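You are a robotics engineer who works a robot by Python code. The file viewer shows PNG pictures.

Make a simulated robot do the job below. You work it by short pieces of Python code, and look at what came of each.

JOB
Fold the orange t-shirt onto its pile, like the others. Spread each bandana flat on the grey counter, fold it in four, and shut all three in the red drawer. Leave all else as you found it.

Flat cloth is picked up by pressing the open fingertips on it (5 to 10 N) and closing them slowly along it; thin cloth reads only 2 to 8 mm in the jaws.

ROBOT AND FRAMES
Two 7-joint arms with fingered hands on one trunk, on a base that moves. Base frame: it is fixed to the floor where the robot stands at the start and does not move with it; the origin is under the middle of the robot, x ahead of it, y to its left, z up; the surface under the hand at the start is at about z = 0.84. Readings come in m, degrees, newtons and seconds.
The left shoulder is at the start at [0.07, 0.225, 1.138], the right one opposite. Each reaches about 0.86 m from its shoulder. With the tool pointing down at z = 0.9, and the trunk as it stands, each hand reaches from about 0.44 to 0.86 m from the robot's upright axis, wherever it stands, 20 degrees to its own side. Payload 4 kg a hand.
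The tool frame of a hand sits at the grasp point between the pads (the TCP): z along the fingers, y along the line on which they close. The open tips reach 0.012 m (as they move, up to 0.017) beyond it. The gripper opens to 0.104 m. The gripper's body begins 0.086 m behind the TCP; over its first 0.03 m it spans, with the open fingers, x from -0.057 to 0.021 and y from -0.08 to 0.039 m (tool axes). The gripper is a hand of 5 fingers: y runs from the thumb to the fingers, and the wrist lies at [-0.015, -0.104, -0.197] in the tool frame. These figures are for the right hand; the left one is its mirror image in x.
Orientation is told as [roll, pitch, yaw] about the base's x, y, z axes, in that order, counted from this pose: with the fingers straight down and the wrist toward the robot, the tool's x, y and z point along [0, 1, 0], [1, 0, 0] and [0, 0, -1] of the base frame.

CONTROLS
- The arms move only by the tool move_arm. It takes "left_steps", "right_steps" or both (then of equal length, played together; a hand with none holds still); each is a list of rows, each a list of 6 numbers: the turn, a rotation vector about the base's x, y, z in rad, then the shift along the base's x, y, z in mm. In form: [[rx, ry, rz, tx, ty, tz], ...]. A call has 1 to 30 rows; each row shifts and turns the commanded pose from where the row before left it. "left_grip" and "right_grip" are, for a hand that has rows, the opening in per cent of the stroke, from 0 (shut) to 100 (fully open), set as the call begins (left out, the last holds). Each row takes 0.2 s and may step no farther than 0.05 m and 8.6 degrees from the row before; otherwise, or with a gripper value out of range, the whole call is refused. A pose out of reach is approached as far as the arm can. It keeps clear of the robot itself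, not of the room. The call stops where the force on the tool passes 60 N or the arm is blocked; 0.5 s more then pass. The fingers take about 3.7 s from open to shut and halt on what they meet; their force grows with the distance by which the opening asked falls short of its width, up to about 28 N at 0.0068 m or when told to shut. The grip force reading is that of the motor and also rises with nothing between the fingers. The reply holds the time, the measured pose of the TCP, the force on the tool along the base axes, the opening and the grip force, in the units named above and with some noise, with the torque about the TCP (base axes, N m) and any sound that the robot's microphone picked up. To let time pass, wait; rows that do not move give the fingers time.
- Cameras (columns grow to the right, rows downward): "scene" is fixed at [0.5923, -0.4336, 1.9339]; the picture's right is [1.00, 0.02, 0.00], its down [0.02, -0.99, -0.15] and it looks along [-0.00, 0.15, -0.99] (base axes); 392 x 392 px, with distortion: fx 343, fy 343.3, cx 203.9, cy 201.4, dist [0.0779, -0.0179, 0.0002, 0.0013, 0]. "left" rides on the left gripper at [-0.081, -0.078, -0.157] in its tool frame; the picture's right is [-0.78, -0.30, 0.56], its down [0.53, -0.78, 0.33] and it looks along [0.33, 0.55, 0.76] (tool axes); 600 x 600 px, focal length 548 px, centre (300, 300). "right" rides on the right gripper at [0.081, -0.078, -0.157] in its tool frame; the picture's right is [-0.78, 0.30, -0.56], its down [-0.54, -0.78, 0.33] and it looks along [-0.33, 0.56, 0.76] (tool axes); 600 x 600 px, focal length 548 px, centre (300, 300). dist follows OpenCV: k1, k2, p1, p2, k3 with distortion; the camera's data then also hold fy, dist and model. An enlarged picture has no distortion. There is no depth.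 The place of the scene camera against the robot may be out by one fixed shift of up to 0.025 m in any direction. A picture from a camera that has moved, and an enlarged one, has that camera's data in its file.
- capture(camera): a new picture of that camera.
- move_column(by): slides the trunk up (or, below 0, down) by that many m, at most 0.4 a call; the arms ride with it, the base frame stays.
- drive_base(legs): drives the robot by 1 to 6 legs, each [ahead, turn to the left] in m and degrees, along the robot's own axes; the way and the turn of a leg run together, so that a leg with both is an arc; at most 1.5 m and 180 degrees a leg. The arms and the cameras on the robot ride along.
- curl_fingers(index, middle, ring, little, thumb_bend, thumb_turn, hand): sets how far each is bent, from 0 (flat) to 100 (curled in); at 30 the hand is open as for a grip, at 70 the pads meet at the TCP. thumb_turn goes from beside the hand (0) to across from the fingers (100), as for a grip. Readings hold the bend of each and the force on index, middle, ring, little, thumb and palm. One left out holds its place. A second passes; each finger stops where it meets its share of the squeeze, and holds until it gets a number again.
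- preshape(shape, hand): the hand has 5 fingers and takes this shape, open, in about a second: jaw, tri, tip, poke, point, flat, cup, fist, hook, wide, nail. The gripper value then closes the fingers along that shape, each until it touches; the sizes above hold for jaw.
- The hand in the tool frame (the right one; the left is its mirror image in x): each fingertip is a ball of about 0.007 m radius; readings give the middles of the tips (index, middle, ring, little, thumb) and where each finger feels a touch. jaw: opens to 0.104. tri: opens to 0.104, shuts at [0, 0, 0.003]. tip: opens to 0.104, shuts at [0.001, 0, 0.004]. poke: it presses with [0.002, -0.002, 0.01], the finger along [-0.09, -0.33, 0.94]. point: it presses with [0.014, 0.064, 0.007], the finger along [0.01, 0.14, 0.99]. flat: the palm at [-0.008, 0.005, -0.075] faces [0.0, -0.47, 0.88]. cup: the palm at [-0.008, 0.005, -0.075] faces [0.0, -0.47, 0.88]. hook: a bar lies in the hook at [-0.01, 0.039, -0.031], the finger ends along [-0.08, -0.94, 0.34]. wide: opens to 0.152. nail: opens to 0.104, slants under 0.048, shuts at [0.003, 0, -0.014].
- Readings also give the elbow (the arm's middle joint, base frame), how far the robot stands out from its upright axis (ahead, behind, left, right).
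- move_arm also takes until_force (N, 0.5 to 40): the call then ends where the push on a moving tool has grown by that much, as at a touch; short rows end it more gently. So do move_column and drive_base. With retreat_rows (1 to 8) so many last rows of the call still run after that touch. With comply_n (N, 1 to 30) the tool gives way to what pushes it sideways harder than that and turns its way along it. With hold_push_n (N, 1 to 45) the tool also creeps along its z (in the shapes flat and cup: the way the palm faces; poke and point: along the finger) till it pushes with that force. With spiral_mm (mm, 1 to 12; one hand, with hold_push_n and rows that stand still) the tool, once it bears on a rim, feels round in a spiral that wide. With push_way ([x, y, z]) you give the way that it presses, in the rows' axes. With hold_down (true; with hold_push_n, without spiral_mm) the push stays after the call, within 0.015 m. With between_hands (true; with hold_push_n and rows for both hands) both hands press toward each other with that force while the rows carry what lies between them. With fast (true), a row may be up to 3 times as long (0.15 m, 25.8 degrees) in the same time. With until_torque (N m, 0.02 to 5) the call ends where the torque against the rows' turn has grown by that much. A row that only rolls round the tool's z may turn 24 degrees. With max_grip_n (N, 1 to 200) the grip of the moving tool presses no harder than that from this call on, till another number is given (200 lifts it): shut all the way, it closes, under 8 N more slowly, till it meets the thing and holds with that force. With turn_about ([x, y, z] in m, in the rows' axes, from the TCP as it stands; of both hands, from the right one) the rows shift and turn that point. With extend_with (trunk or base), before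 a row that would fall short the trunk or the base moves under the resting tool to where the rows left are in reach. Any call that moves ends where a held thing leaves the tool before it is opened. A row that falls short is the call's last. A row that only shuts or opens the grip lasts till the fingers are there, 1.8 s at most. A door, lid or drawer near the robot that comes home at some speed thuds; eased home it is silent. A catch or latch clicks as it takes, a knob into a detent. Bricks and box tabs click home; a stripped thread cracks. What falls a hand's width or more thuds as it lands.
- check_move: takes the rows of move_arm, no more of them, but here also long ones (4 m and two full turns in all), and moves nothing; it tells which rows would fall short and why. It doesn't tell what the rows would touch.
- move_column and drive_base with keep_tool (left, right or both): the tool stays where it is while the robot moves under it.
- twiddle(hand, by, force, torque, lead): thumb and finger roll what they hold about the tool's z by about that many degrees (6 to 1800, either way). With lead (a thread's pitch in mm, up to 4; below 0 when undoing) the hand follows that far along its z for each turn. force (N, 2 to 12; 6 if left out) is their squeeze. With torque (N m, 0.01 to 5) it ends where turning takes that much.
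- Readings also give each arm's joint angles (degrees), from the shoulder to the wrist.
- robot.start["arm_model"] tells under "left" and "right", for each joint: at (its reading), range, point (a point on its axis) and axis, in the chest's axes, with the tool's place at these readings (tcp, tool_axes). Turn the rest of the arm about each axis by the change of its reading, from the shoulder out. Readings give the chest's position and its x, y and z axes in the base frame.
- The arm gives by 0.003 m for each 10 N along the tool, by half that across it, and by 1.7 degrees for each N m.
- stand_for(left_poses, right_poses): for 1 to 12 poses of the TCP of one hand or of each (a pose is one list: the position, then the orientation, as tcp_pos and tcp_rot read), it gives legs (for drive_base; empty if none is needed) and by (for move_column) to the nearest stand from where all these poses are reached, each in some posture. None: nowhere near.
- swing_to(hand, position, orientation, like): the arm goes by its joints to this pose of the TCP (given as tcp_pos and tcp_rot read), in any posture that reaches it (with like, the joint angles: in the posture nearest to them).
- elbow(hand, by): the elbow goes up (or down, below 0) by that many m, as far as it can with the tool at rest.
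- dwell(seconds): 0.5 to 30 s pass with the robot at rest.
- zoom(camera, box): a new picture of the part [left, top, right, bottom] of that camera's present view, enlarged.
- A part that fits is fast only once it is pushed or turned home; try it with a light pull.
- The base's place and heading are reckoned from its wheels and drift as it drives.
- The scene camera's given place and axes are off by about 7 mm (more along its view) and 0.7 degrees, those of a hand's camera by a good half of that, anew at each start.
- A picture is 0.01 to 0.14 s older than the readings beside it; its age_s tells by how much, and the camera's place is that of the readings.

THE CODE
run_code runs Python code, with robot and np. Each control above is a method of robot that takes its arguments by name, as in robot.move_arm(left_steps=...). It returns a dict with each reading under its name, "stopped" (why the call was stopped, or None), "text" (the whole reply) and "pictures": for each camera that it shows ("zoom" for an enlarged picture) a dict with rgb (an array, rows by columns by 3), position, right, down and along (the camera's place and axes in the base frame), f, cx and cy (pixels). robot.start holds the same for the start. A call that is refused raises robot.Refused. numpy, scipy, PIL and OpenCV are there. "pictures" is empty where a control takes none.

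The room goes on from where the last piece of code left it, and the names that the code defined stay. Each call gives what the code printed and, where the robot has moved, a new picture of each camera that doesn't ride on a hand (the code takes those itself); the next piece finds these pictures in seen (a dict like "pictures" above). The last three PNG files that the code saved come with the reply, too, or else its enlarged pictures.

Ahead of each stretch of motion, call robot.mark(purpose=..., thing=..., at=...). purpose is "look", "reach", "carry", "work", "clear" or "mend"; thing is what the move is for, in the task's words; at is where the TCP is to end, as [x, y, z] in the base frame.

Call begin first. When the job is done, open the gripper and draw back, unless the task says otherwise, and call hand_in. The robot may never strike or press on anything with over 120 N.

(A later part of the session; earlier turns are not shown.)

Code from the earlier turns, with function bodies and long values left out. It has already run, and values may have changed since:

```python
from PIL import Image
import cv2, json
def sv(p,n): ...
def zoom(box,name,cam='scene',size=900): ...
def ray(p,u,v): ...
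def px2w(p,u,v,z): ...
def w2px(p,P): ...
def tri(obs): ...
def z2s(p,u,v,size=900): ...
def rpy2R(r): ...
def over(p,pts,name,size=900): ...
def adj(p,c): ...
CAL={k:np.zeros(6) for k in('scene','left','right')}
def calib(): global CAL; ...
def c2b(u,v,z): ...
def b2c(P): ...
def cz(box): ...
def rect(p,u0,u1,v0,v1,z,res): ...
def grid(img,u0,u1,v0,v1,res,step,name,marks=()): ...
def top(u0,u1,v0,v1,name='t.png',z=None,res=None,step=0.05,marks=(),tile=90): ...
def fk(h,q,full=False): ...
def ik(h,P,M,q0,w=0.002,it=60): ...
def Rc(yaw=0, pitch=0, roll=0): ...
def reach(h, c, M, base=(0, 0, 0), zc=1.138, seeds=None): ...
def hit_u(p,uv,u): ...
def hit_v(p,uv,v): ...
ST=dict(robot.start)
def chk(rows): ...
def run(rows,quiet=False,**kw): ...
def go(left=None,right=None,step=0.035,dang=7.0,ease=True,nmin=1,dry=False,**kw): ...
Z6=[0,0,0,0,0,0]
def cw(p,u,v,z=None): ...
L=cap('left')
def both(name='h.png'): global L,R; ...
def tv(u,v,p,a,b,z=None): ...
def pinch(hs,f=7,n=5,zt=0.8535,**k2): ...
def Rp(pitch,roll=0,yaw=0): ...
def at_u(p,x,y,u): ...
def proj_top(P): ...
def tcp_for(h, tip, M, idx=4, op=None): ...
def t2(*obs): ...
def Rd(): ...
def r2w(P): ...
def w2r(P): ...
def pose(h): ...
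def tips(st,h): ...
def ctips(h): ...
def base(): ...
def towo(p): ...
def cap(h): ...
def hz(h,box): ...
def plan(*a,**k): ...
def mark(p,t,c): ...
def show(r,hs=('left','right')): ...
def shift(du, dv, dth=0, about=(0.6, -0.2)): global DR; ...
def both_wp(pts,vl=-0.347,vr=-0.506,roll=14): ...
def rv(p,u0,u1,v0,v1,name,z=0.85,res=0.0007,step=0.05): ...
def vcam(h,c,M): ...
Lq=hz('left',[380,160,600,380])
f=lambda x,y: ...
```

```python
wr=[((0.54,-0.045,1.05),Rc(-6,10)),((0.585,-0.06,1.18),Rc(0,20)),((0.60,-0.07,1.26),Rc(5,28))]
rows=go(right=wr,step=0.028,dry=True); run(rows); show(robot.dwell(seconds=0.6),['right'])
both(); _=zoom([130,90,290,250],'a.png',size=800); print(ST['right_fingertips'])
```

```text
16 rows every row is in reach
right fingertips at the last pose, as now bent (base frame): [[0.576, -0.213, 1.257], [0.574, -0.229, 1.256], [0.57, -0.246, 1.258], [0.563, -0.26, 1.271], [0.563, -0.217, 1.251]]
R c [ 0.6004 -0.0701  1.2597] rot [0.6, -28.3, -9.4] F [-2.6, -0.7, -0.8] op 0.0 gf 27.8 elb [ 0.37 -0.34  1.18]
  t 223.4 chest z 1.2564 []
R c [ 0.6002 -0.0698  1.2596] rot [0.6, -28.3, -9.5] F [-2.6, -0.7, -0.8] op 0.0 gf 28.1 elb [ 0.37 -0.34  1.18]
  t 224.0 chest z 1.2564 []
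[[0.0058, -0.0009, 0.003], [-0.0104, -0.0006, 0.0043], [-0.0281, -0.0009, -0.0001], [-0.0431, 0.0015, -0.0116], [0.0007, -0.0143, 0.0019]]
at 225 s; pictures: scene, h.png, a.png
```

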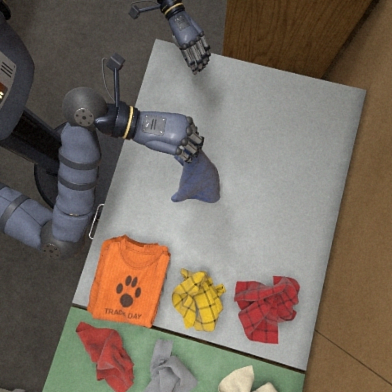

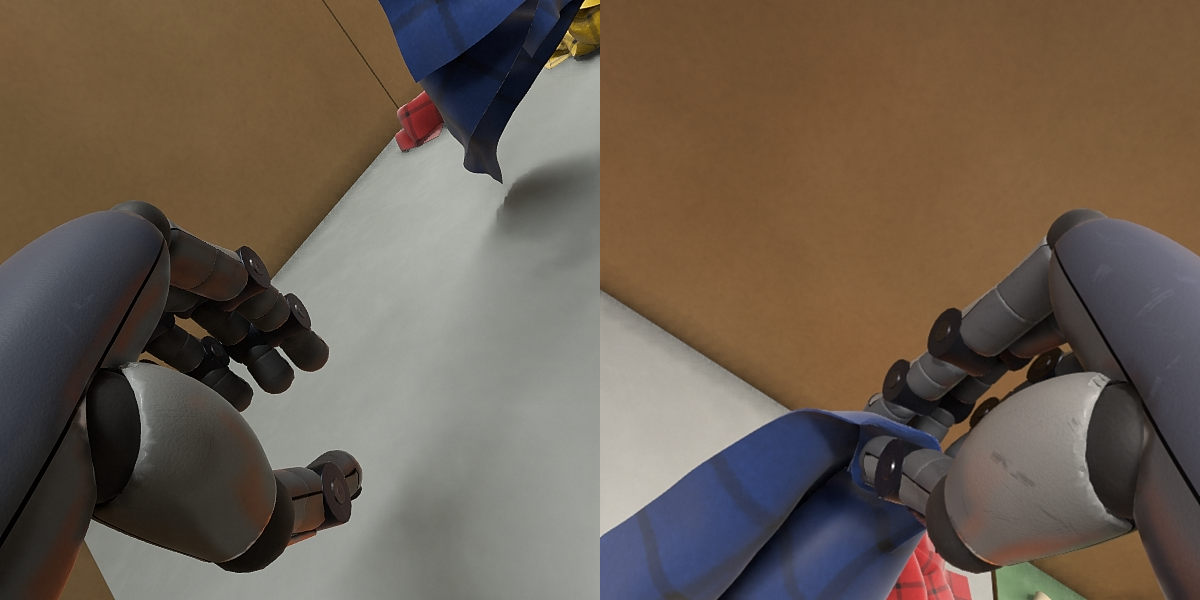

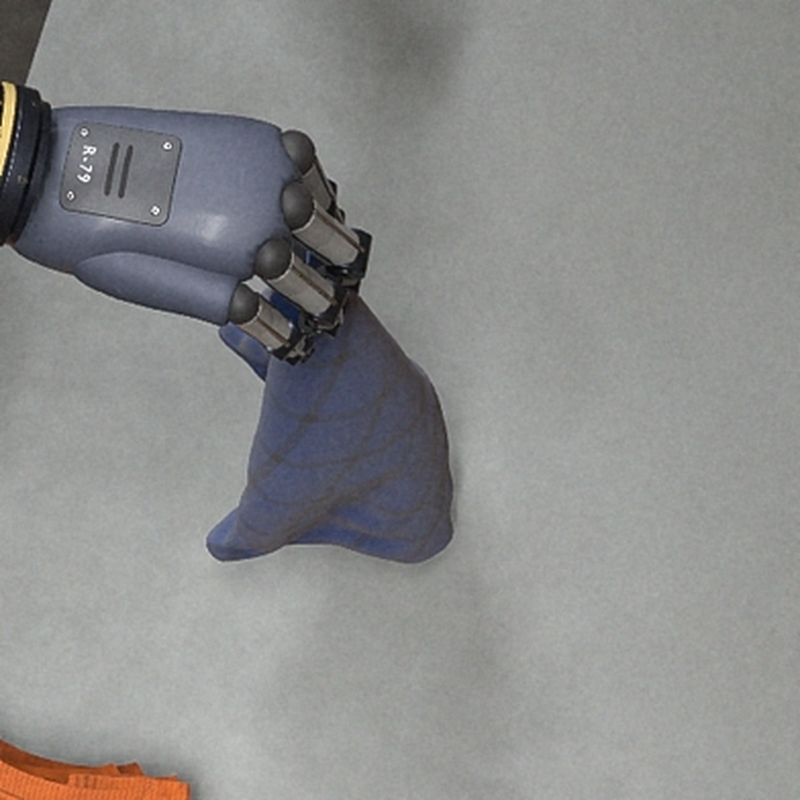

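```python
La=L
print([hit_v(La,(416,81),v).round(3) for v in(0.03,0,-0.03,-0.06)], cw(La,502,183,0.86))
mark('reach','blue bandana',(0.58,-0.01,0.99))
wl=[((0.52,0.17,0.99),Rc(-25,18,-40)),((0.555,0.09,0.99),Rc(0,0,-80))]
rows=go(left=wl,dry=True,dang=6); run(rows,left_grip=55)
L=cap('left'); sv(L,'a.png')
```

```text
[array([0.576, 0.03 , 1.009]), array([0.604, 0.   , 1.001]), array([ 0.632, -0.03 ,  0.994]), array([ 0.66 , -0.06 ,  0.986])] [ 0.6686 -0.088   0.86  ]
17 rows every row is in reach
left fingertips at the last pose, as now bent (base frame): [[0.59, -0.063, 0.996], [0.591, -0.06, 0.979], [0.593, -0.054, 0.963], [0.598, -0.04, 0.951], [0.548, -0.05, 0.99]]
L c [0.5553 0.0901 0.9906] rot [-80.0, 0.1, -14.5] F [4.5, -0.6, -0.2] op 0.0562 gf 0.0 elb [0.25 0.46 1.17]
  t 228.8 chest z 1.2564 []
at 229 s; pictures: scene, a.png
```

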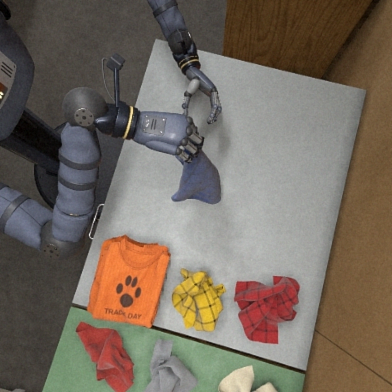

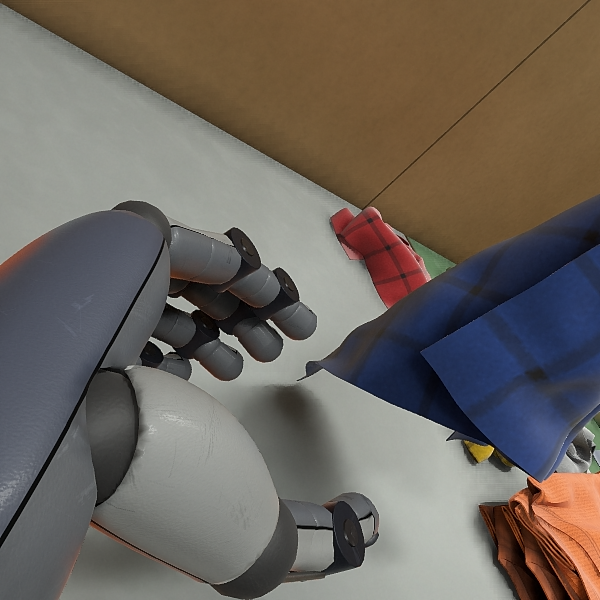

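```python
def cT(*obs): return b2c(tri(list(obs))[0])
def line3(p1,a1,b1,p2,a2,b2):
    n=[np.cross(ray(p,*a)[1],ray(p,*b)[1]) for p,a,b in((p1,a1,b1),(p2,a2,b2))]
    d=np.cross(*n); d/=np.linalg.norm(d)
    if (w2px(p1,tri([(p1,*a1),(p2,*a2)])[0]+0.01*d)-a1)@(np.array(b1)-a1)<0: d=-d
    return b2c(d).round(3), round(float(np.degrees(np.arccos(abs(n[0]@n[1])/np.linalg.norm(n[0])/np.linalg.norm(n[1])))),1)
print(t2((La,416,81),(L,420,352)),t2((La,502,183),(L,297,380)))
print('up edge',line3(La,(416,81),(398,42),L,(420,352),(510,298)))
print('low edge',line3(La,(416,81),(460,55),L,(420,352),(455,400)))
print('crossing',t2((La,440,12),(L,535,372)))
Image.fromarray(np.hstack([cv2.resize(La['rgb'][0:200,360:600],None,fx=3,fy=3,interpolation=cv2.INTER_CUBIC),cv2.resize(L['rgb'][280:480,360:600],None,fx=3,fy=3,interpolation=cv2.INTER_CUBIC)])).point(lambda x:min(255,int(x*1.8))).save('a.png')
_=zoom([150,95,240,185],'b.png',size=700)
```

```text
(array([0.5802, 0.0257, 1.0078]), array([0.0001, 0.0001])) (array([ 0.6749, -0.0902,  0.8548]), array([0.0041, 0.0041]))
up edge (array([ 0.052, -0.276,  0.96 ]), 17.6)
low edge (array([-0.672, -0.725, -0.15 ]), 10.0)
crossing (array([0.5548, 0.0058, 1.0352]), array([0.005, 0.005]))
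at 229 s; pictures: a.png, b.png
```

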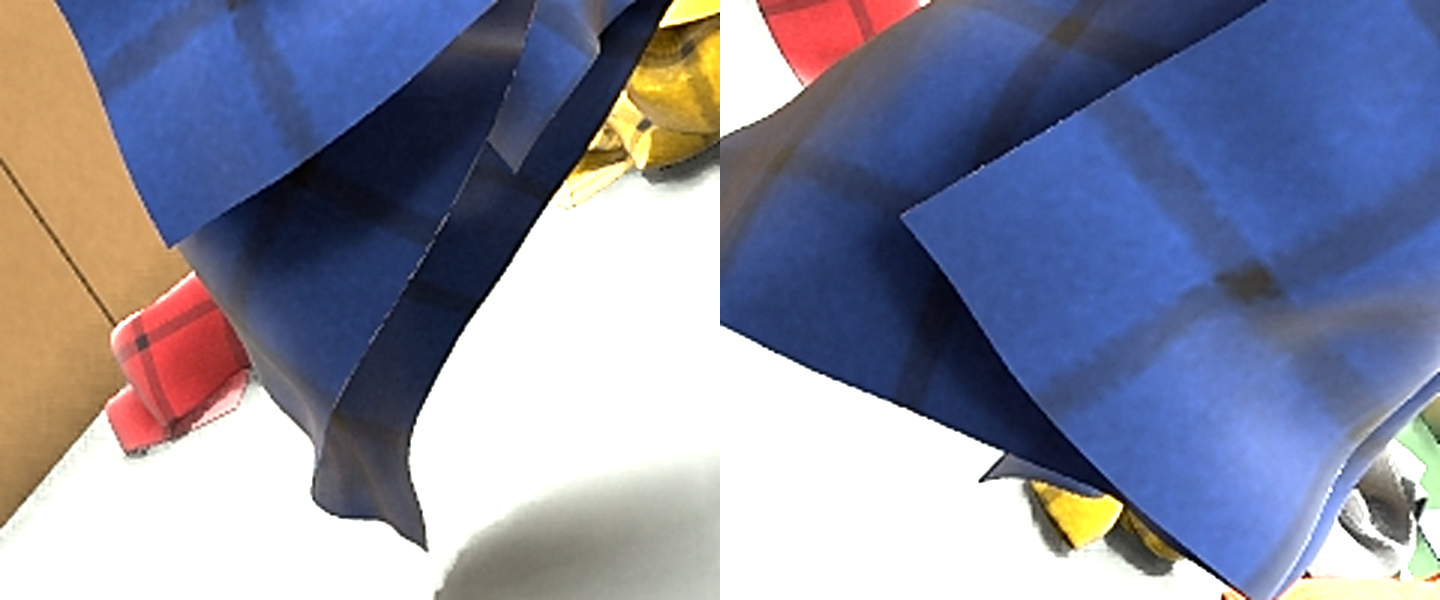

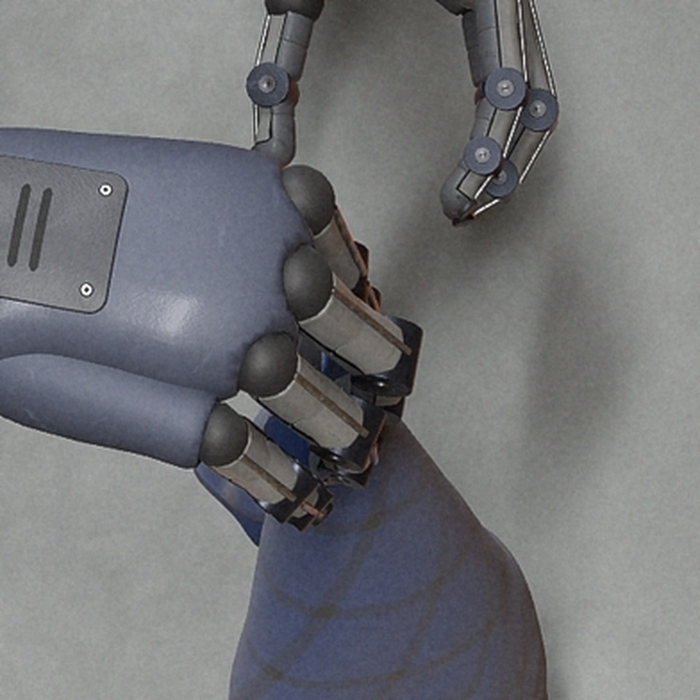

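```python
M=Rc(-25,0,-80)
go(left=[((0.583,0.052,1.036),M),((0.563,-0.002,1.031),M)],step=0.012,dang=4,left_grip=42)
L=cap('left'); sv(L,'a.png'); print(ctips('left')); sv(cap('right'),'b.png')
```

```text
L c [ 0.5623 -0.0022  1.031 ] rot [-79.8, -0.2, -39.4] F [4.3, 1.0, 0.3] op 0.043 gf 0.1 elb [0.34 0.38 1.22]
  t 232.1 chest z 1.2575 []
[[ 0.5854 -0.0187  1.0364]
 [ 0.5883 -0.0159  1.0197]
 [ 0.5916 -0.0109  1.0034]
 [ 0.5995  0.002   0.9908]
 [ 0.5337  0.0083  1.0305]]
at 233 s; pictures: scene, a.png, b.png
```

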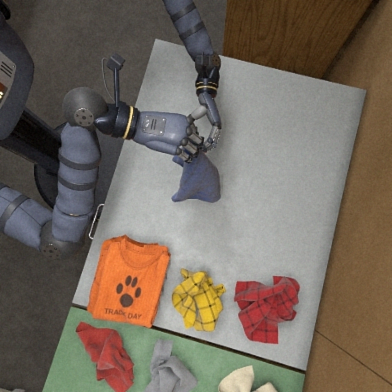

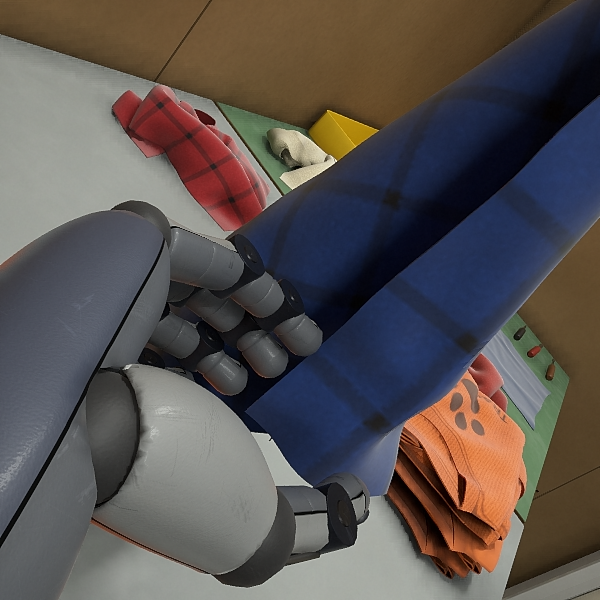

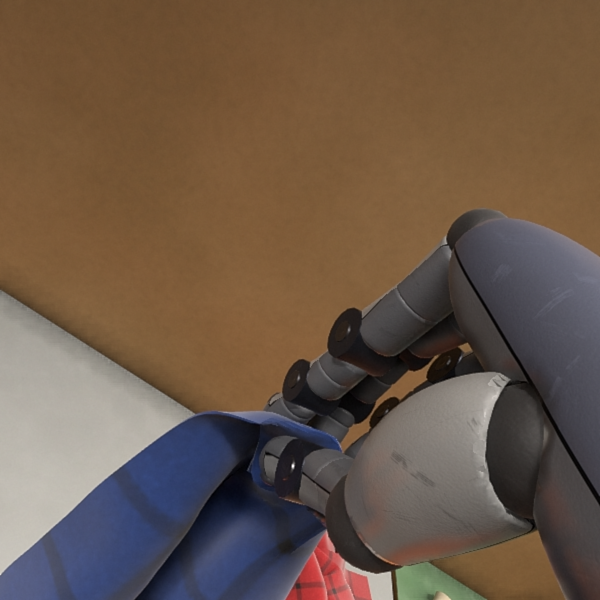

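```python
print(w2px(L,c2b(0.5802,0.0257,1.0078)),'seen 245,410', t2((La,440,12),(L,377,424)))
show(robot.move_arm(left_steps=[Z6]*9,left_grip=0),['left'])
L=cap('left'); sv(L,'a.png'); sv(hz('left',[200,280,440,520]),'b.png'); print(ST['left_fingertips'])
```

```text
[190.97801592 423.01413516] seen 245,410 (array([0.5507, 0.0032, 1.0398]), array([0.0114, 0.0114]))
L c [ 0.5625 -0.0024  1.0307] rot [-79.8, -0.2, -39.4] F [4.2, 0.9, 0.1] op 0.0 gf 27.9 elb [0.34 0.38 1.22]
  t 236.3 chest z 1.2575 []
[[-0.0071, 0.0057, 0.0047], [0.0122, -0.0003, 0.0037], [0.0283, -0.0005, 0.0002], [0.0432, 0.0024, -0.0116], [0.001, 0.003, 0.0021]]
at 237 s; pictures: scene, a.png, b.png
```

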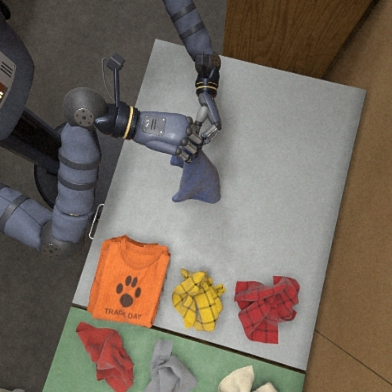

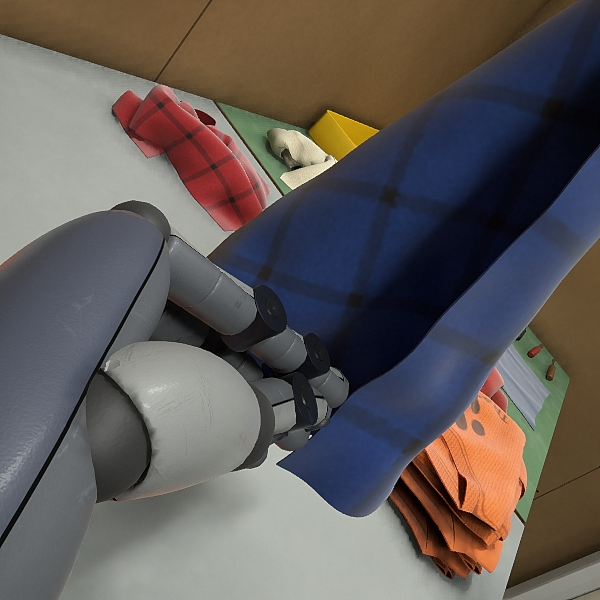

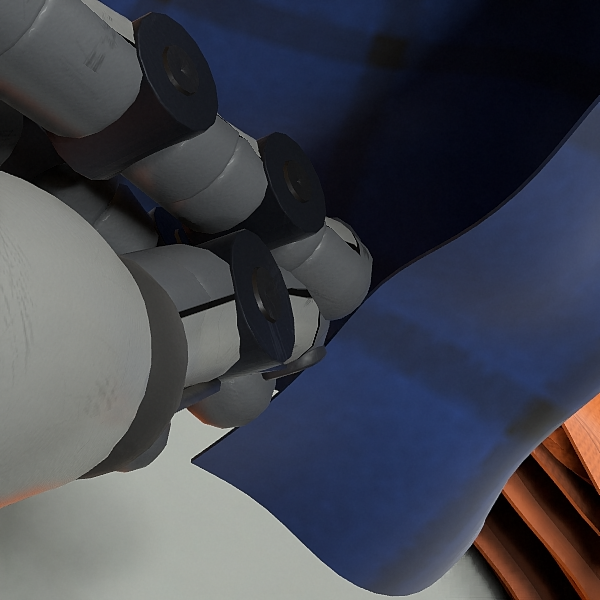

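```python
Lb=L
mark('mend','blue bandana',(0.55,-0.01,1.03))
go(left=[((0.56,0.04,1.04),Rc(-15,0,-80))],ease=False,nmin=10,left_grip=60)
robot.dwell(seconds=1.0)
L=cap('left'); sv(L,'a.png'); zs=zoom([150,110,230,190],'b.png',size=700); zs=adj(zs,CAL['scene'])
```

```text
L c [0.5598 0.04   1.04  ] rot [-80.2, -0.2, -29.5] F [5.4, -0.8, 0.2] op 0.0624 gf 0.1 elb [0.3  0.43 1.22]
  t 239.3 chest z 1.2575 []
at 241 s; pictures: scene, a.png, b.png
```

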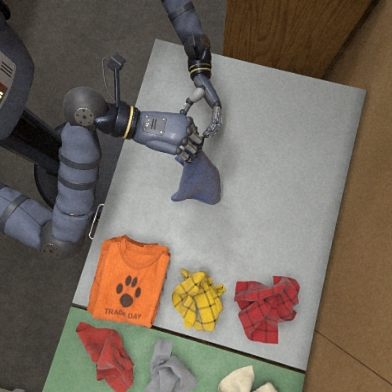

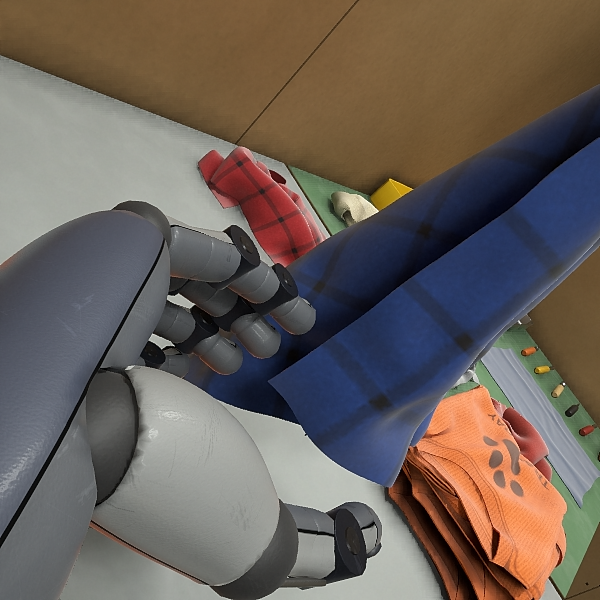

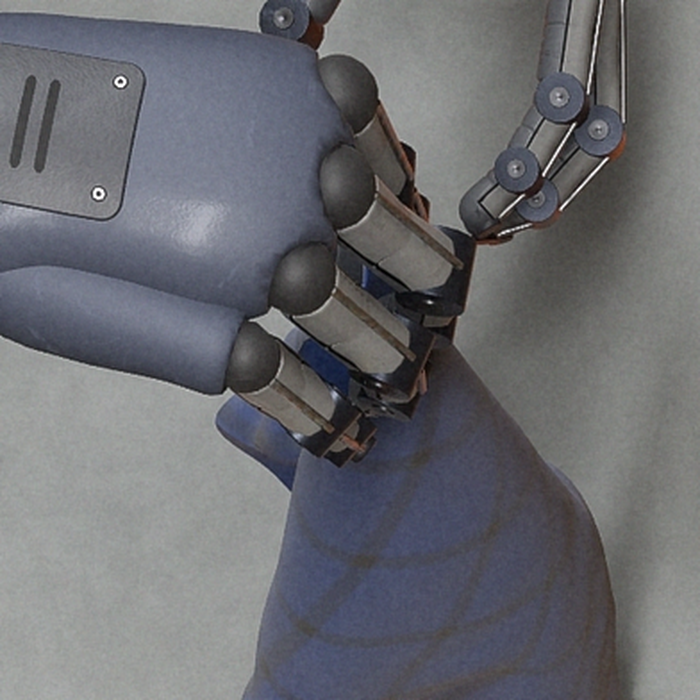

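```python
V1=adj(vcam('left',(0.5553,0.0901,0.9906),Rc(0,0,-80)),CAL['left']); V2=adj(vcam('left',(0.5623,-0.0022,1.031),Rc(-25,0,-80)),CAL['left'])
print('corner V1,L',t2((V1,420,352),(L,268,381)),'V2,L',t2((V2,245,410),(L,268,381)),'La,L',t2((La,416,81),(L,268,381)),'V1,V2',t2((V1,420,352),(V2,245,410)))
print('cross V1,L',t2((V1,535,372),(L,378,402)),'V2,L',t2((V2,377,424),(L,378,402)),'La,L',t2((La,438,0),(L,378,402)))
print('fold',t2((V1,543,480),(L,390,487)), t2((L,390,487),(zs,*z2s(zs,217,425,700))))
print(b2c(V1['position']),b2c(V2['position']),b2c(L['position']),b2c(La['position']))
```

```text
corner V1,L (array([0.5915, 0.0014, 0.9991]), array([0.0011, 0.0011])) V2,L (array([0.5716, 0.0489, 1.0425]), array([0.0058, 0.0058])) La,L (array([0.588 , 0.0143, 1.0068]), array([0.0026, 0.0026])) V1,V2 (array([0.5809, 0.0099, 1.009 ]), array([0.0086, 0.0086]))
cross V1,L (array([ 0.5567, -0.0049,  1.039 ]), array([0.0009, 0.0009])) V2,L (array([0.5489, 0.0349, 1.0656]), array([0.0044, 0.0044])) La,L (array([ 0.5573, -0.002 ,  1.0379]), array([0.0033, 0.0033]))
fold (array([ 0.5248, -0.0352,  1.0074]), array([0.0012, 0.0012])) (array([ 0.5265, -0.0504,  0.9973]), array([0.0006, 0.0006]))
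[0.48140556 0.23068584 1.09782077] [0.55474304 0.15644318 1.13822077] [0.524801   0.19554369 1.14537868] [0.3385802  0.28632139 1.07276384]
at 241 s; pictures: none, as the robot has not moved
```

```python
go(right=[((0.60,-0.07,1.26),Rc(55,28))],left=[((0.56,0.05,1.035),Rc(-22,0,-80))],dang=4)
robot.dwell(seconds=1.5)
V1=cap('left'); sv(V1,'a.png'); zs=adj(zoom([150,110,240,200],'b.png',size=700),CAL['scene']); R=cap('right'); sv(R,'c.png')
```

```text
L c [0.5603 0.05   1.0348] rot [-80.0, 0.2, -35.9] F [3.8, -1.4, 0.0] op 0.0624 gf 0.0 elb [0.32 0.41 1.22]
R c [ 0.5999 -0.0694  1.2608] rot [0.2, -28.1, 40.8] F [-1.6, -0.6, 0.3] op 0.0 gf 28.6 elb [ 0.34 -0.38  1.17]
  t 243.9 chest z 1.2572 []
at 245 s; pictures: scene, a.png, b.png, c.png
```

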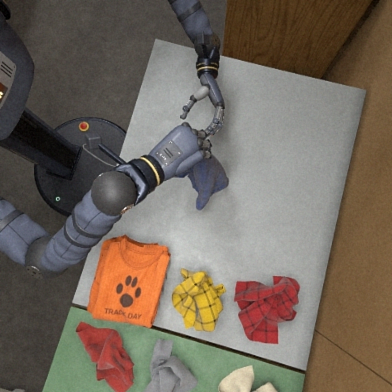

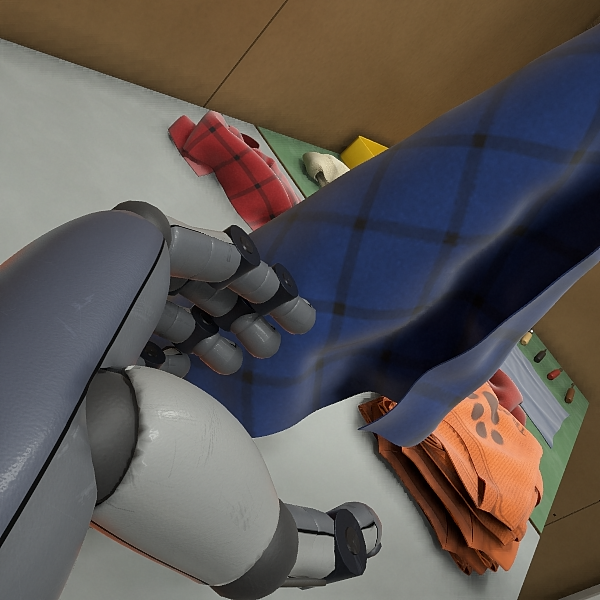

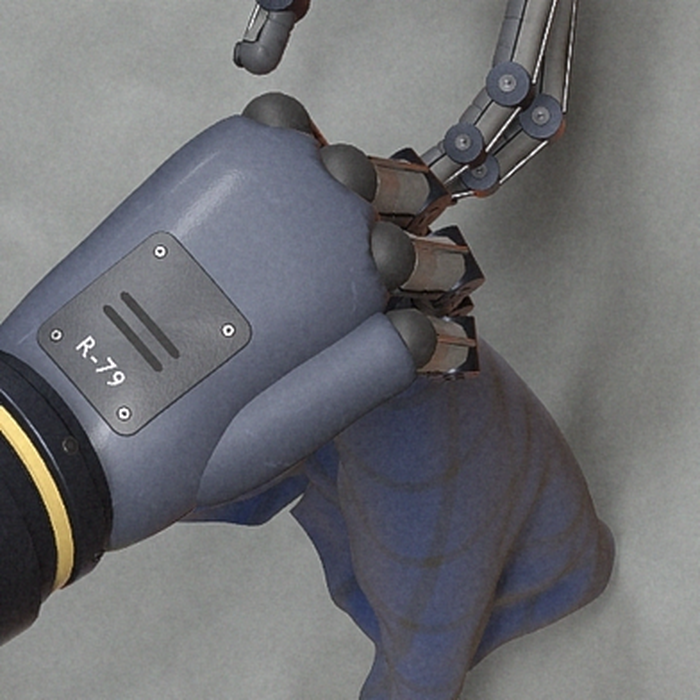

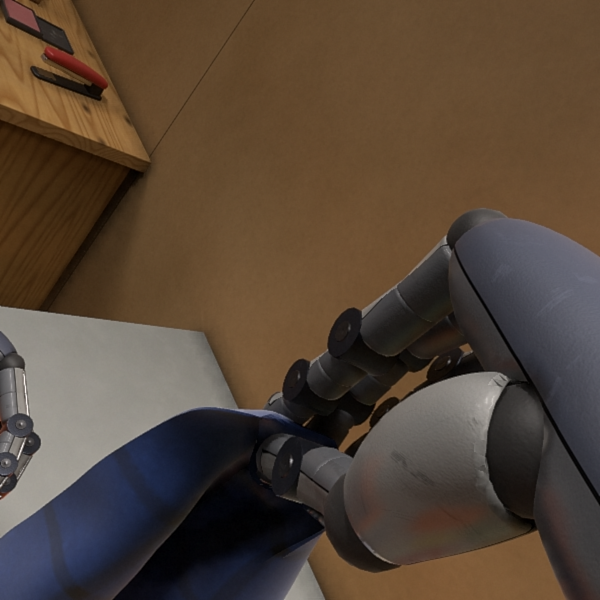

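```python
print(w2px(V1,c2b(0.537,-0.03,1.001)),[hit_v(V1,(358,429),v).round(4) for v in(-0.01,-0.03,-0.05)])
go(left=[((0.538,0.012,1.036),Rc(-18,0,-80))],step=0.01,ease=False,left_grip=45)
robot.dwell(seconds=0.5)
L=cap('left'); sv(L,'a.png')
```

```text
[374.81483481 446.07909595] [array([ 0.5476, -0.01  ,  1.0102]), array([ 0.548 , -0.03  ,  0.9981]), array([ 0.5484, -0.05  ,  0.9861])]
L c [0.5383 0.012  1.035 ] rot [-80.0, 0.3, -32.5] F [4.1, -0.5, 0.9] op 0.0468 gf 0.1 elb [0.31 0.42 1.21]
  t 246.9 chest z 1.2572 []
at 247 s; pictures: scene, a.png
```

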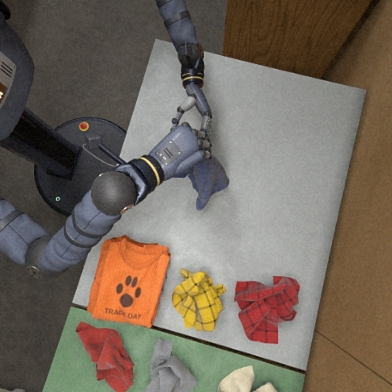

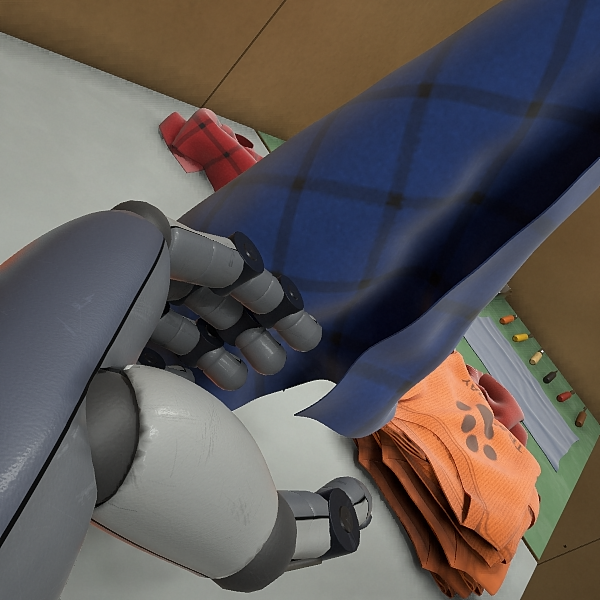

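```python
print('corner',t2((V1,358,429),(L,294,414)),'fold',t2((V1,408,446),(L,358,437)),'edge bump',t2((V1,427,373),(L,368,351)))
print('body cross',t2((V1,447,239),(L,394,201)),t2((V1,361,222),(L,299,184)),t2((V1,341,310),(L,332,313)))
sv(hz('left',[260,290,460,490]),'a.png'); Image.open('a.png').point(lambda x:min(255,int(x*1.8))).save('a.png')
```

```text
corner (array([ 0.5479, -0.033 ,  0.996 ]), array([0.0003, 0.0003])) fold (array([ 0.5266, -0.0735,  0.9935]), array([0.0003, 0.0003])) edge bump (array([ 0.5521, -0.0401,  1.0405]), array([0.0001, 0.0001]))
body cross (array([ 0.5977, -0.0461,  1.0849]), array([0.0004, 0.0004])) (array([ 0.626 , -0.0283,  1.0612]), array([0.0003, 0.0003])) (array([ 0.6932, -0.425 ,  0.8366]), array([0.0011, 0.0011]))
at 247 s; pictures: a.png
```

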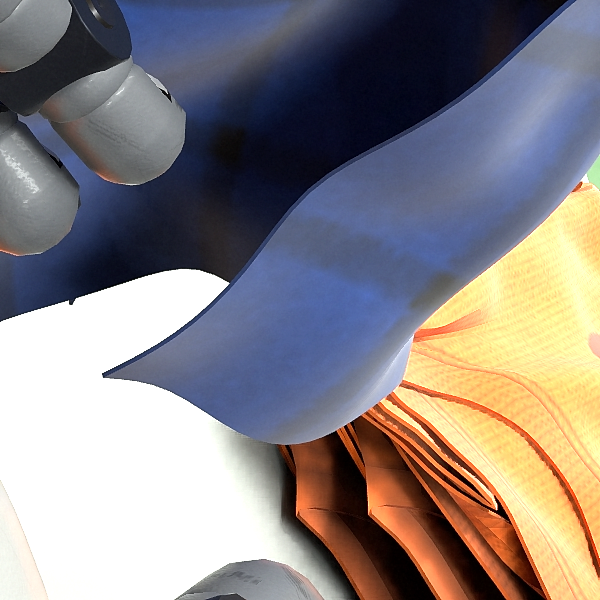

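```python
M=Rc(-22,0,-80)
go(left=[((0.546,-0.025,1.028),M),((0.534,-0.061,1.023),M)],step=0.01,ease=False)
L=cap('left'); sv(L,'a.png'); print(w2px(L,c2b(0.5479,-0.033,0.996)),w2px(L,c2b(0.5521,-0.0401,1.0405)))
```

```text
L c [ 0.5338 -0.0614  1.0238] rot [-79.9, -0.1, -36.2] F [3.3, -0.3, -0.2] op 0.0468 gf 0.0 elb [0.34 0.37 1.2 ]
  t 249.5 chest z 1.2567 []
[186.320544   435.19011284] [279.28774187 347.17659195]
at 250 s; pictures: scene, a.png
```

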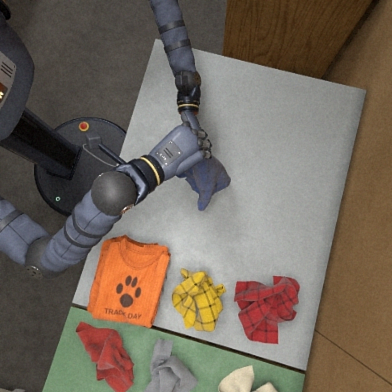

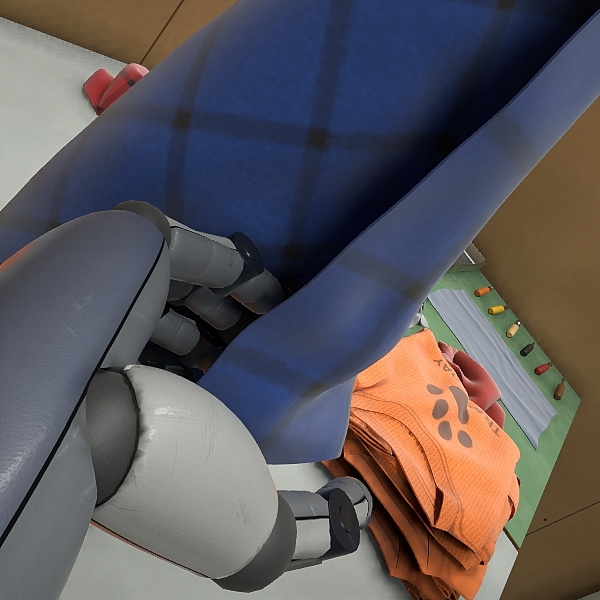

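```python
show(robot.move_arm(left_steps=[Z6]*10,left_grip=0),['left'])
L=cap('left'); sv(L,'a.png'); print(ST['left_fingertips'])
```

```text
L c [ 0.5339 -0.0612  1.0238] rot [-79.9, -0.1, -36.2] F [3.7, -0.2, 0.0] op 0.0 gf 28.3 elb [0.34 0.37 1.2 ]
  t 254.8 chest z 1.2567 []
[[-0.0081, 0.0057, 0.005], [0.0102, -0.0004, 0.0044], [0.0272, 0.0, 0.0012], [0.0425, 0.0023, -0.0139], [-0.002, -0.0041, 0.0029]]
at 255 s; pictures: scene, a.png
```

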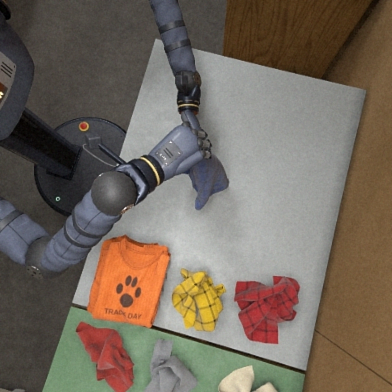

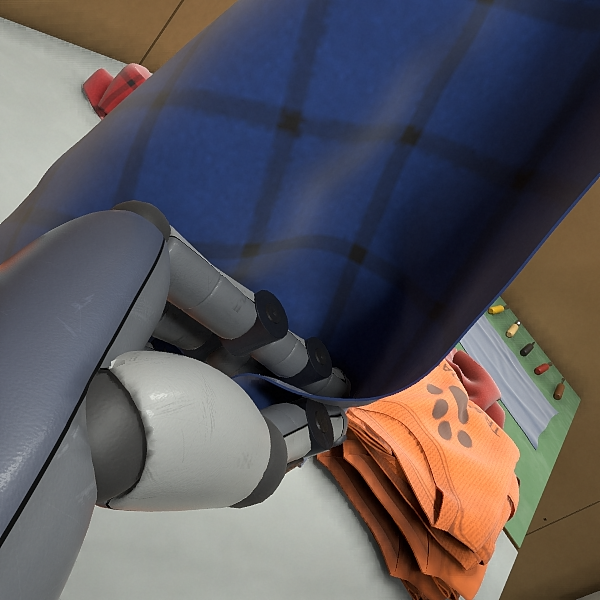

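```python
mark('work','blue bandana',(0.66,0.148,1.19))
wl=[((0.565,0.035,1.055),Rc(-18,6,-58)),((0.615,0.11,1.12),Rc(-12,16,-28)),((0.66,0.146,1.19),Rc(-6,28,0))]
wr=[((0.615,-0.08,1.245),Rc(40,28)),((0.64,-0.09,1.22),Rc(24,28)),((0.66,-0.088,1.19),Rc(12,28))]
print([round(float(np.linalg.norm(np.array(a[0])-b[0])),3) for a,b in zip(wl,wr)])
rows=go(left=wl,right=wr,step=0.022,dang=5,dry=True); run(rows); robot.dwell(seconds=0.8)
both(); _=zoom([130,70,290,230],'a.png',size=800); print(ST['left_fingertips'])
```

```text
[0.228, 0.225, 0.234]
20 rows every row is in reach
left fingertips at the last pose, as now bent (base frame): [[0.691, -0.035, 1.188], [0.692, -0.016, 1.185], [0.696, 0.001, 1.189], [0.697, 0.017, 1.202], [0.684, -0.025, 1.185]]
right fingertips at the last pose, as now bent (base frame): [[0.63, -0.245, 1.187], [0.629, -0.261, 1.186], [0.627, -0.279, 1.189], [0.622, -0.294, 1.201], [0.617, -0.249, 1.182]]
L c [0.6599 0.1463 1.1898] rot [0.0, -28.0, -20.2] F [0.0, 0.2, -1.3] op 0.0 gf 27.9 elb [0.28 0.39 1.42]
R c [ 0.6601 -0.0876  1.1897] rot [0.1, -27.8, -2.4] F [-0.5, -1.8, -1.1] op 0.0 gf 28.2 elb [ 0.35 -0.36  1.14]
  t 259.3 chest z 1.257 []
[[-0.0056, 0.0066, 0.0042], [0.0116, 0.0001, 0.0031], [0.0272, 0.0, 0.0012], [0.0425, 0.0023, -0.0139], [-0.0019, -0.0031, 0.0033]]
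at 260 s; pictures: scene, h.png, a.png
```

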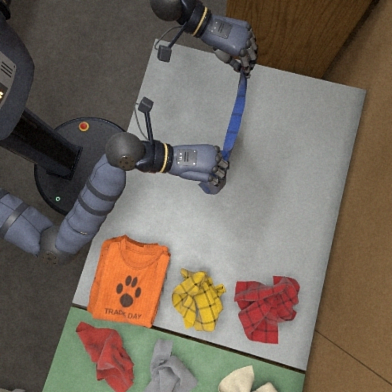

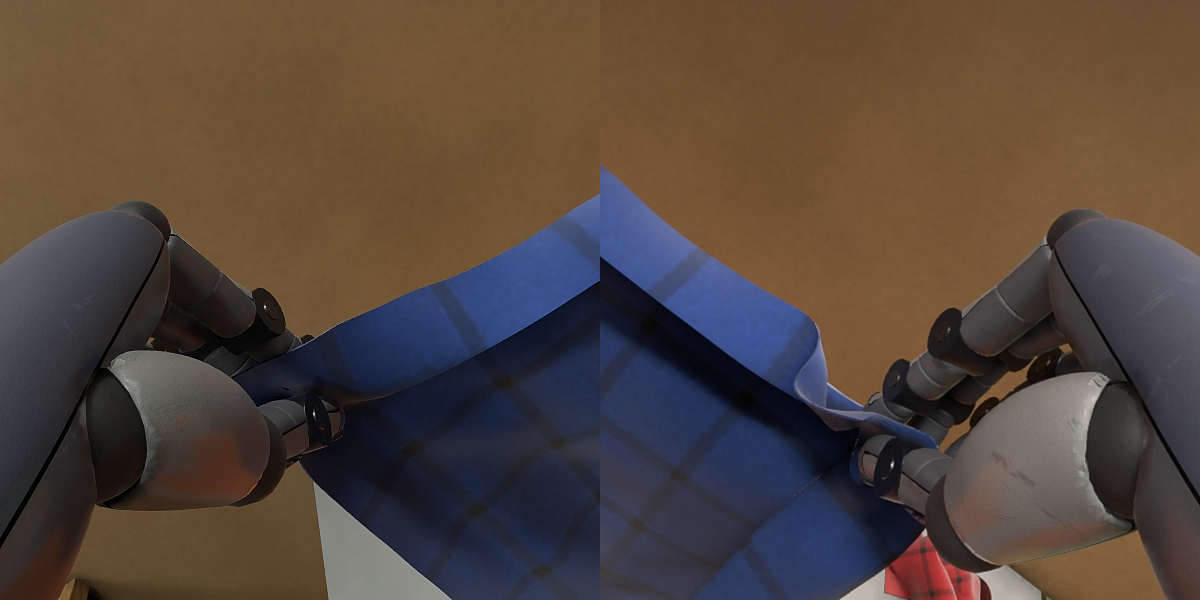

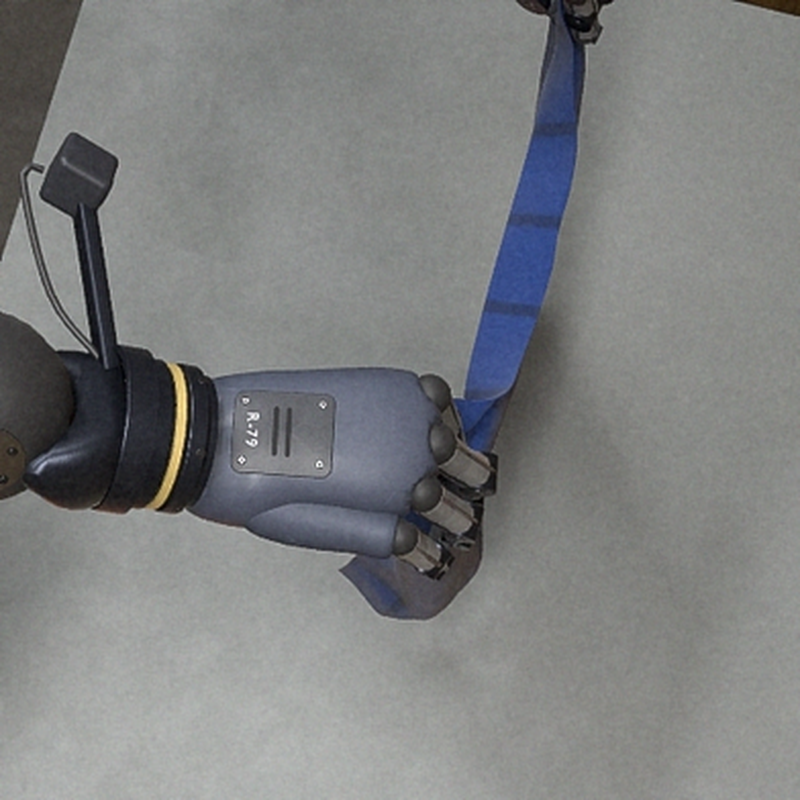

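```python
wl=[((0.785,0.146,1.165),Rc(-10,28,0))]; wr=[((0.785,-0.09,1.165),Rc(36,28))]
rows=go(left=wl,right=wr,step=0.022,dang=5,dry=True); run(rows); robot.dwell(seconds=0.8)
both(); _=top(0.5,1.0,-0.25,0.35,z=0.88)
```

```text
8 rows every row is in reach
left fingertips at the last pose, as now bent (base frame): [[0.813, -0.065, 1.164], [0.814, -0.046, 1.162], [0.819, -0.031, 1.164], [0.821, -0.015, 1.178], [0.805, -0.057, 1.161]]
right fingertips at the last pose, as now bent (base frame): [[0.748, -0.278, 1.163], [0.753, -0.293, 1.161], [0.759, -0.311, 1.164], [0.76, -0.326, 1.177], [0.738, -0.288, 1.157]]
L c [0.785  0.1459 1.1652] rot [0.2, -28.0, -24.6] F [1.5, 0.4, -0.9] op 0.0 gf 28.3 elb [0.34 0.35 1.36]
R c [ 0.7841 -0.0902  1.1653] rot [-0.1, -27.9, 21.6] F [0.7, -2.8, -0.2] op 0.0 gf 28.3 elb [ 0.37 -0.32  1.19]
  t 262.3 chest z 1.2574 []
top: u=1.000-row*0.00060, v=0.350-col*0.00060
at 264 s; pictures: scene, h.png, t.png
```

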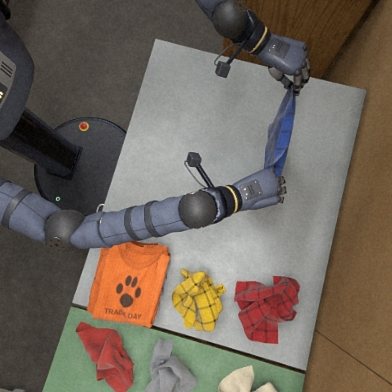

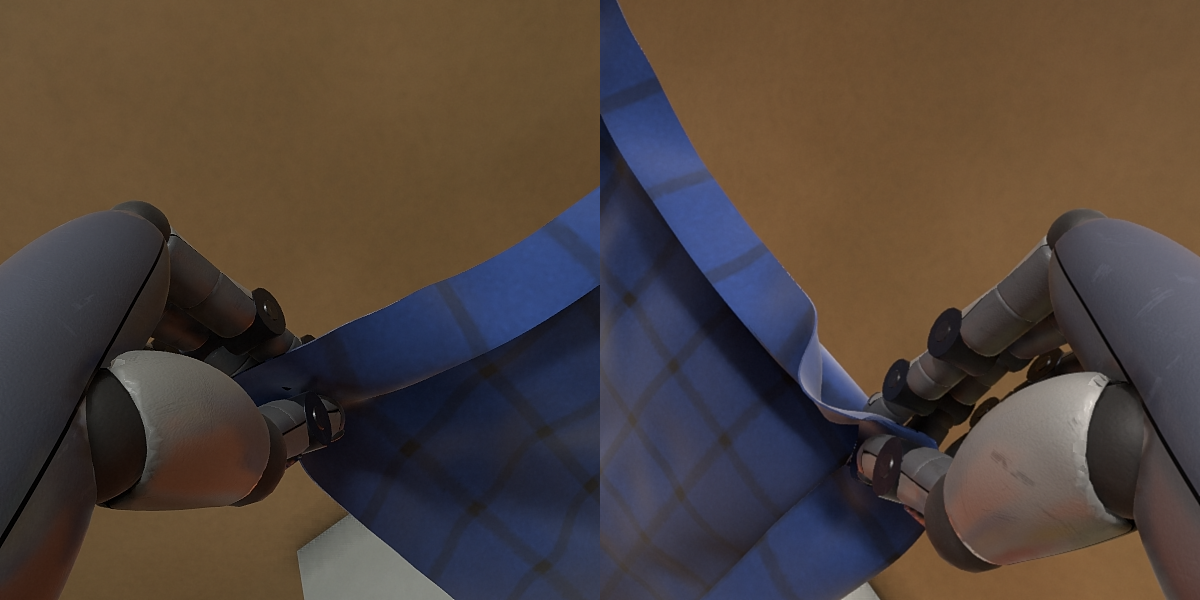

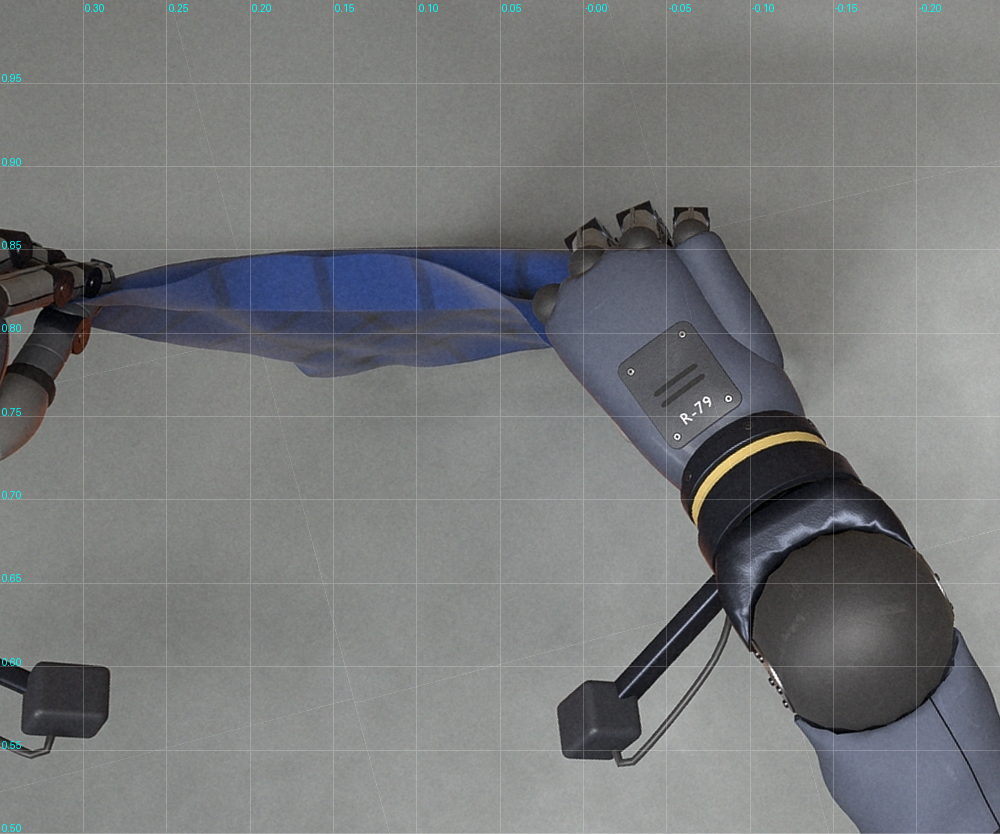

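```python
def lay(pts,vl,vr,yl=-10,yr=12):
    return dict(left=[((u,vl,z),Rc(yl,p)) for u,z,p in pts],right=[((u,vr,z),Rc(yr,p)) for u,z,p in pts])
rows=go(**lay([(0.60,1.17,22),(0.445,1.15,14)],0.146,-0.09),step=0.028,dang=5,dry=True)
for h,v,yw in(('left',0.146,-10),('right',-0.09,12)):
    for u,z,p in[(0.445,1.15,14),(0.47,1.08,5),(0.6,0.95,-8),(0.725,0.87,-15)]:
        print(h,u,*reach(h,(u,v,z),Rc(yw,p),base(),1.257,[ST[h+'_joint angles']]))
```

```text
15 rows every row is in reach
left fingertips at the last pose, as now bent (base frame): [[0.483, 0.02, 1.147], [0.483, 0.038, 1.146], [0.489, 0.053, 1.149], [0.495, 0.068, 1.163], [0.475, 0.028, 1.146]]
right fingertips at the last pose, as now bent (base frame): [[0.421, -0.195, 1.147], [0.42, -0.211, 1.146], [0.419, -0.229, 1.149], [0.417, -0.243, 1.162], [0.407, -0.198, 1.145]]
left 0.445 0.003 [ 143.   57. -133.  142.   56.  -59.   87.] [0.2  0.47 1.4 ]
left 0.47 0.0002 [ 126.   55. -128.  134.   55.  -58.   83.] [0.25 0.46 1.37]
left 0.6 0.0 [ 107.   34. -133.   92.   75.  -38.   62.] [0.35 0.36 1.33]
left 0.725 0.0001 [  79.    7. -118.   20.  113.  -48.    4.] [0.39 0.22 1.19]
right 0.445 0.0003 [  64.   26.  -50.  135.   36. -110.   60.] [ 0.33 -0.39  1.13]
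right 0.47 0.0 [  58.   27.  -53.  126.   36. -103.   56.] [ 0.31 -0.39  1.11]
right 0.6 0.0001 [ 57.  18. -58.  84.  38. -81.  38.] [ 0.32 -0.34  1.09]
right 0.725 0.0281 [ 69.  -6. -64.  19.  51. -58.  11.] [ 0.36 -0.21  1.15]
at 264 s; pictures: scene
```

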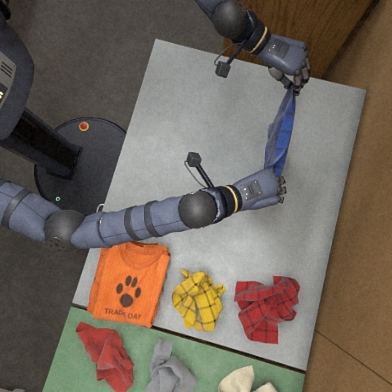

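```python
rows=go(**lay([(0.60,1.17,22),(0.445,1.155,14)],0.146,-0.09),step=0.028,dang=5)
rows=go(**lay([(0.465,1.115,10),(0.52,1.065,6),(0.62,0.985,2),(0.70,0.905,0),(0.732,0.872,0)],0.146,-0.09),step=0.02,dang=5,dry=True); run(rows)
both(); _=top(0.35,0.85,-0.25,0.35)
```

```text
L c [0.4451 0.146  1.1546] rot [-0.2, -14.2, -24.1] F [2.5, -0.2, 0.3] op 0.0 gf 28.3 elb [0.2  0.48 1.37]
R c [ 0.4456 -0.0902  1.1552] rot [-0.3, -14.4, -2.2] F [0.7, -0.3, 0.2] op 0.0 gf 28.5 elb [ 0.33 -0.4   1.16]
  t 267.3 chest z 1.257 []
23 rows every row is in reach
left fingertips at the last pose, as now bent (base frame): [[0.759, -0.051, 0.867], [0.761, -0.032, 0.868], [0.767, -0.018, 0.871], [0.776, -0.004, 0.885], [0.753, -0.043, 0.869]]
right fingertips at the last pose, as now bent (base frame): [[0.697, -0.265, 0.869], [0.696, -0.281, 0.868], [0.696, -0.299, 0.871], [0.697, -0.314, 0.884], [0.684, -0.269, 0.87]]
L c [0.7319 0.1468 0.8719] rot [-0.2, 0.3, -24.7] F [-1.0, -1.4, -0.8] op 0.0 gf 27.9 elb [0.38 0.3  1.21]
R c [ 0.7318 -0.0893  0.8724] rot [0.3, 0.1, -2.0] F [-0.6, 1.0, -0.4] op 0.0 gf 28.3 elb [ 0.36 -0.26  1.12]
  t 272.3 chest z 1.2546 []
top: u=0.850-row*0.00060, v=0.350-col*0.00060
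at 272 s; pictures: scene, h.png, t.png
```

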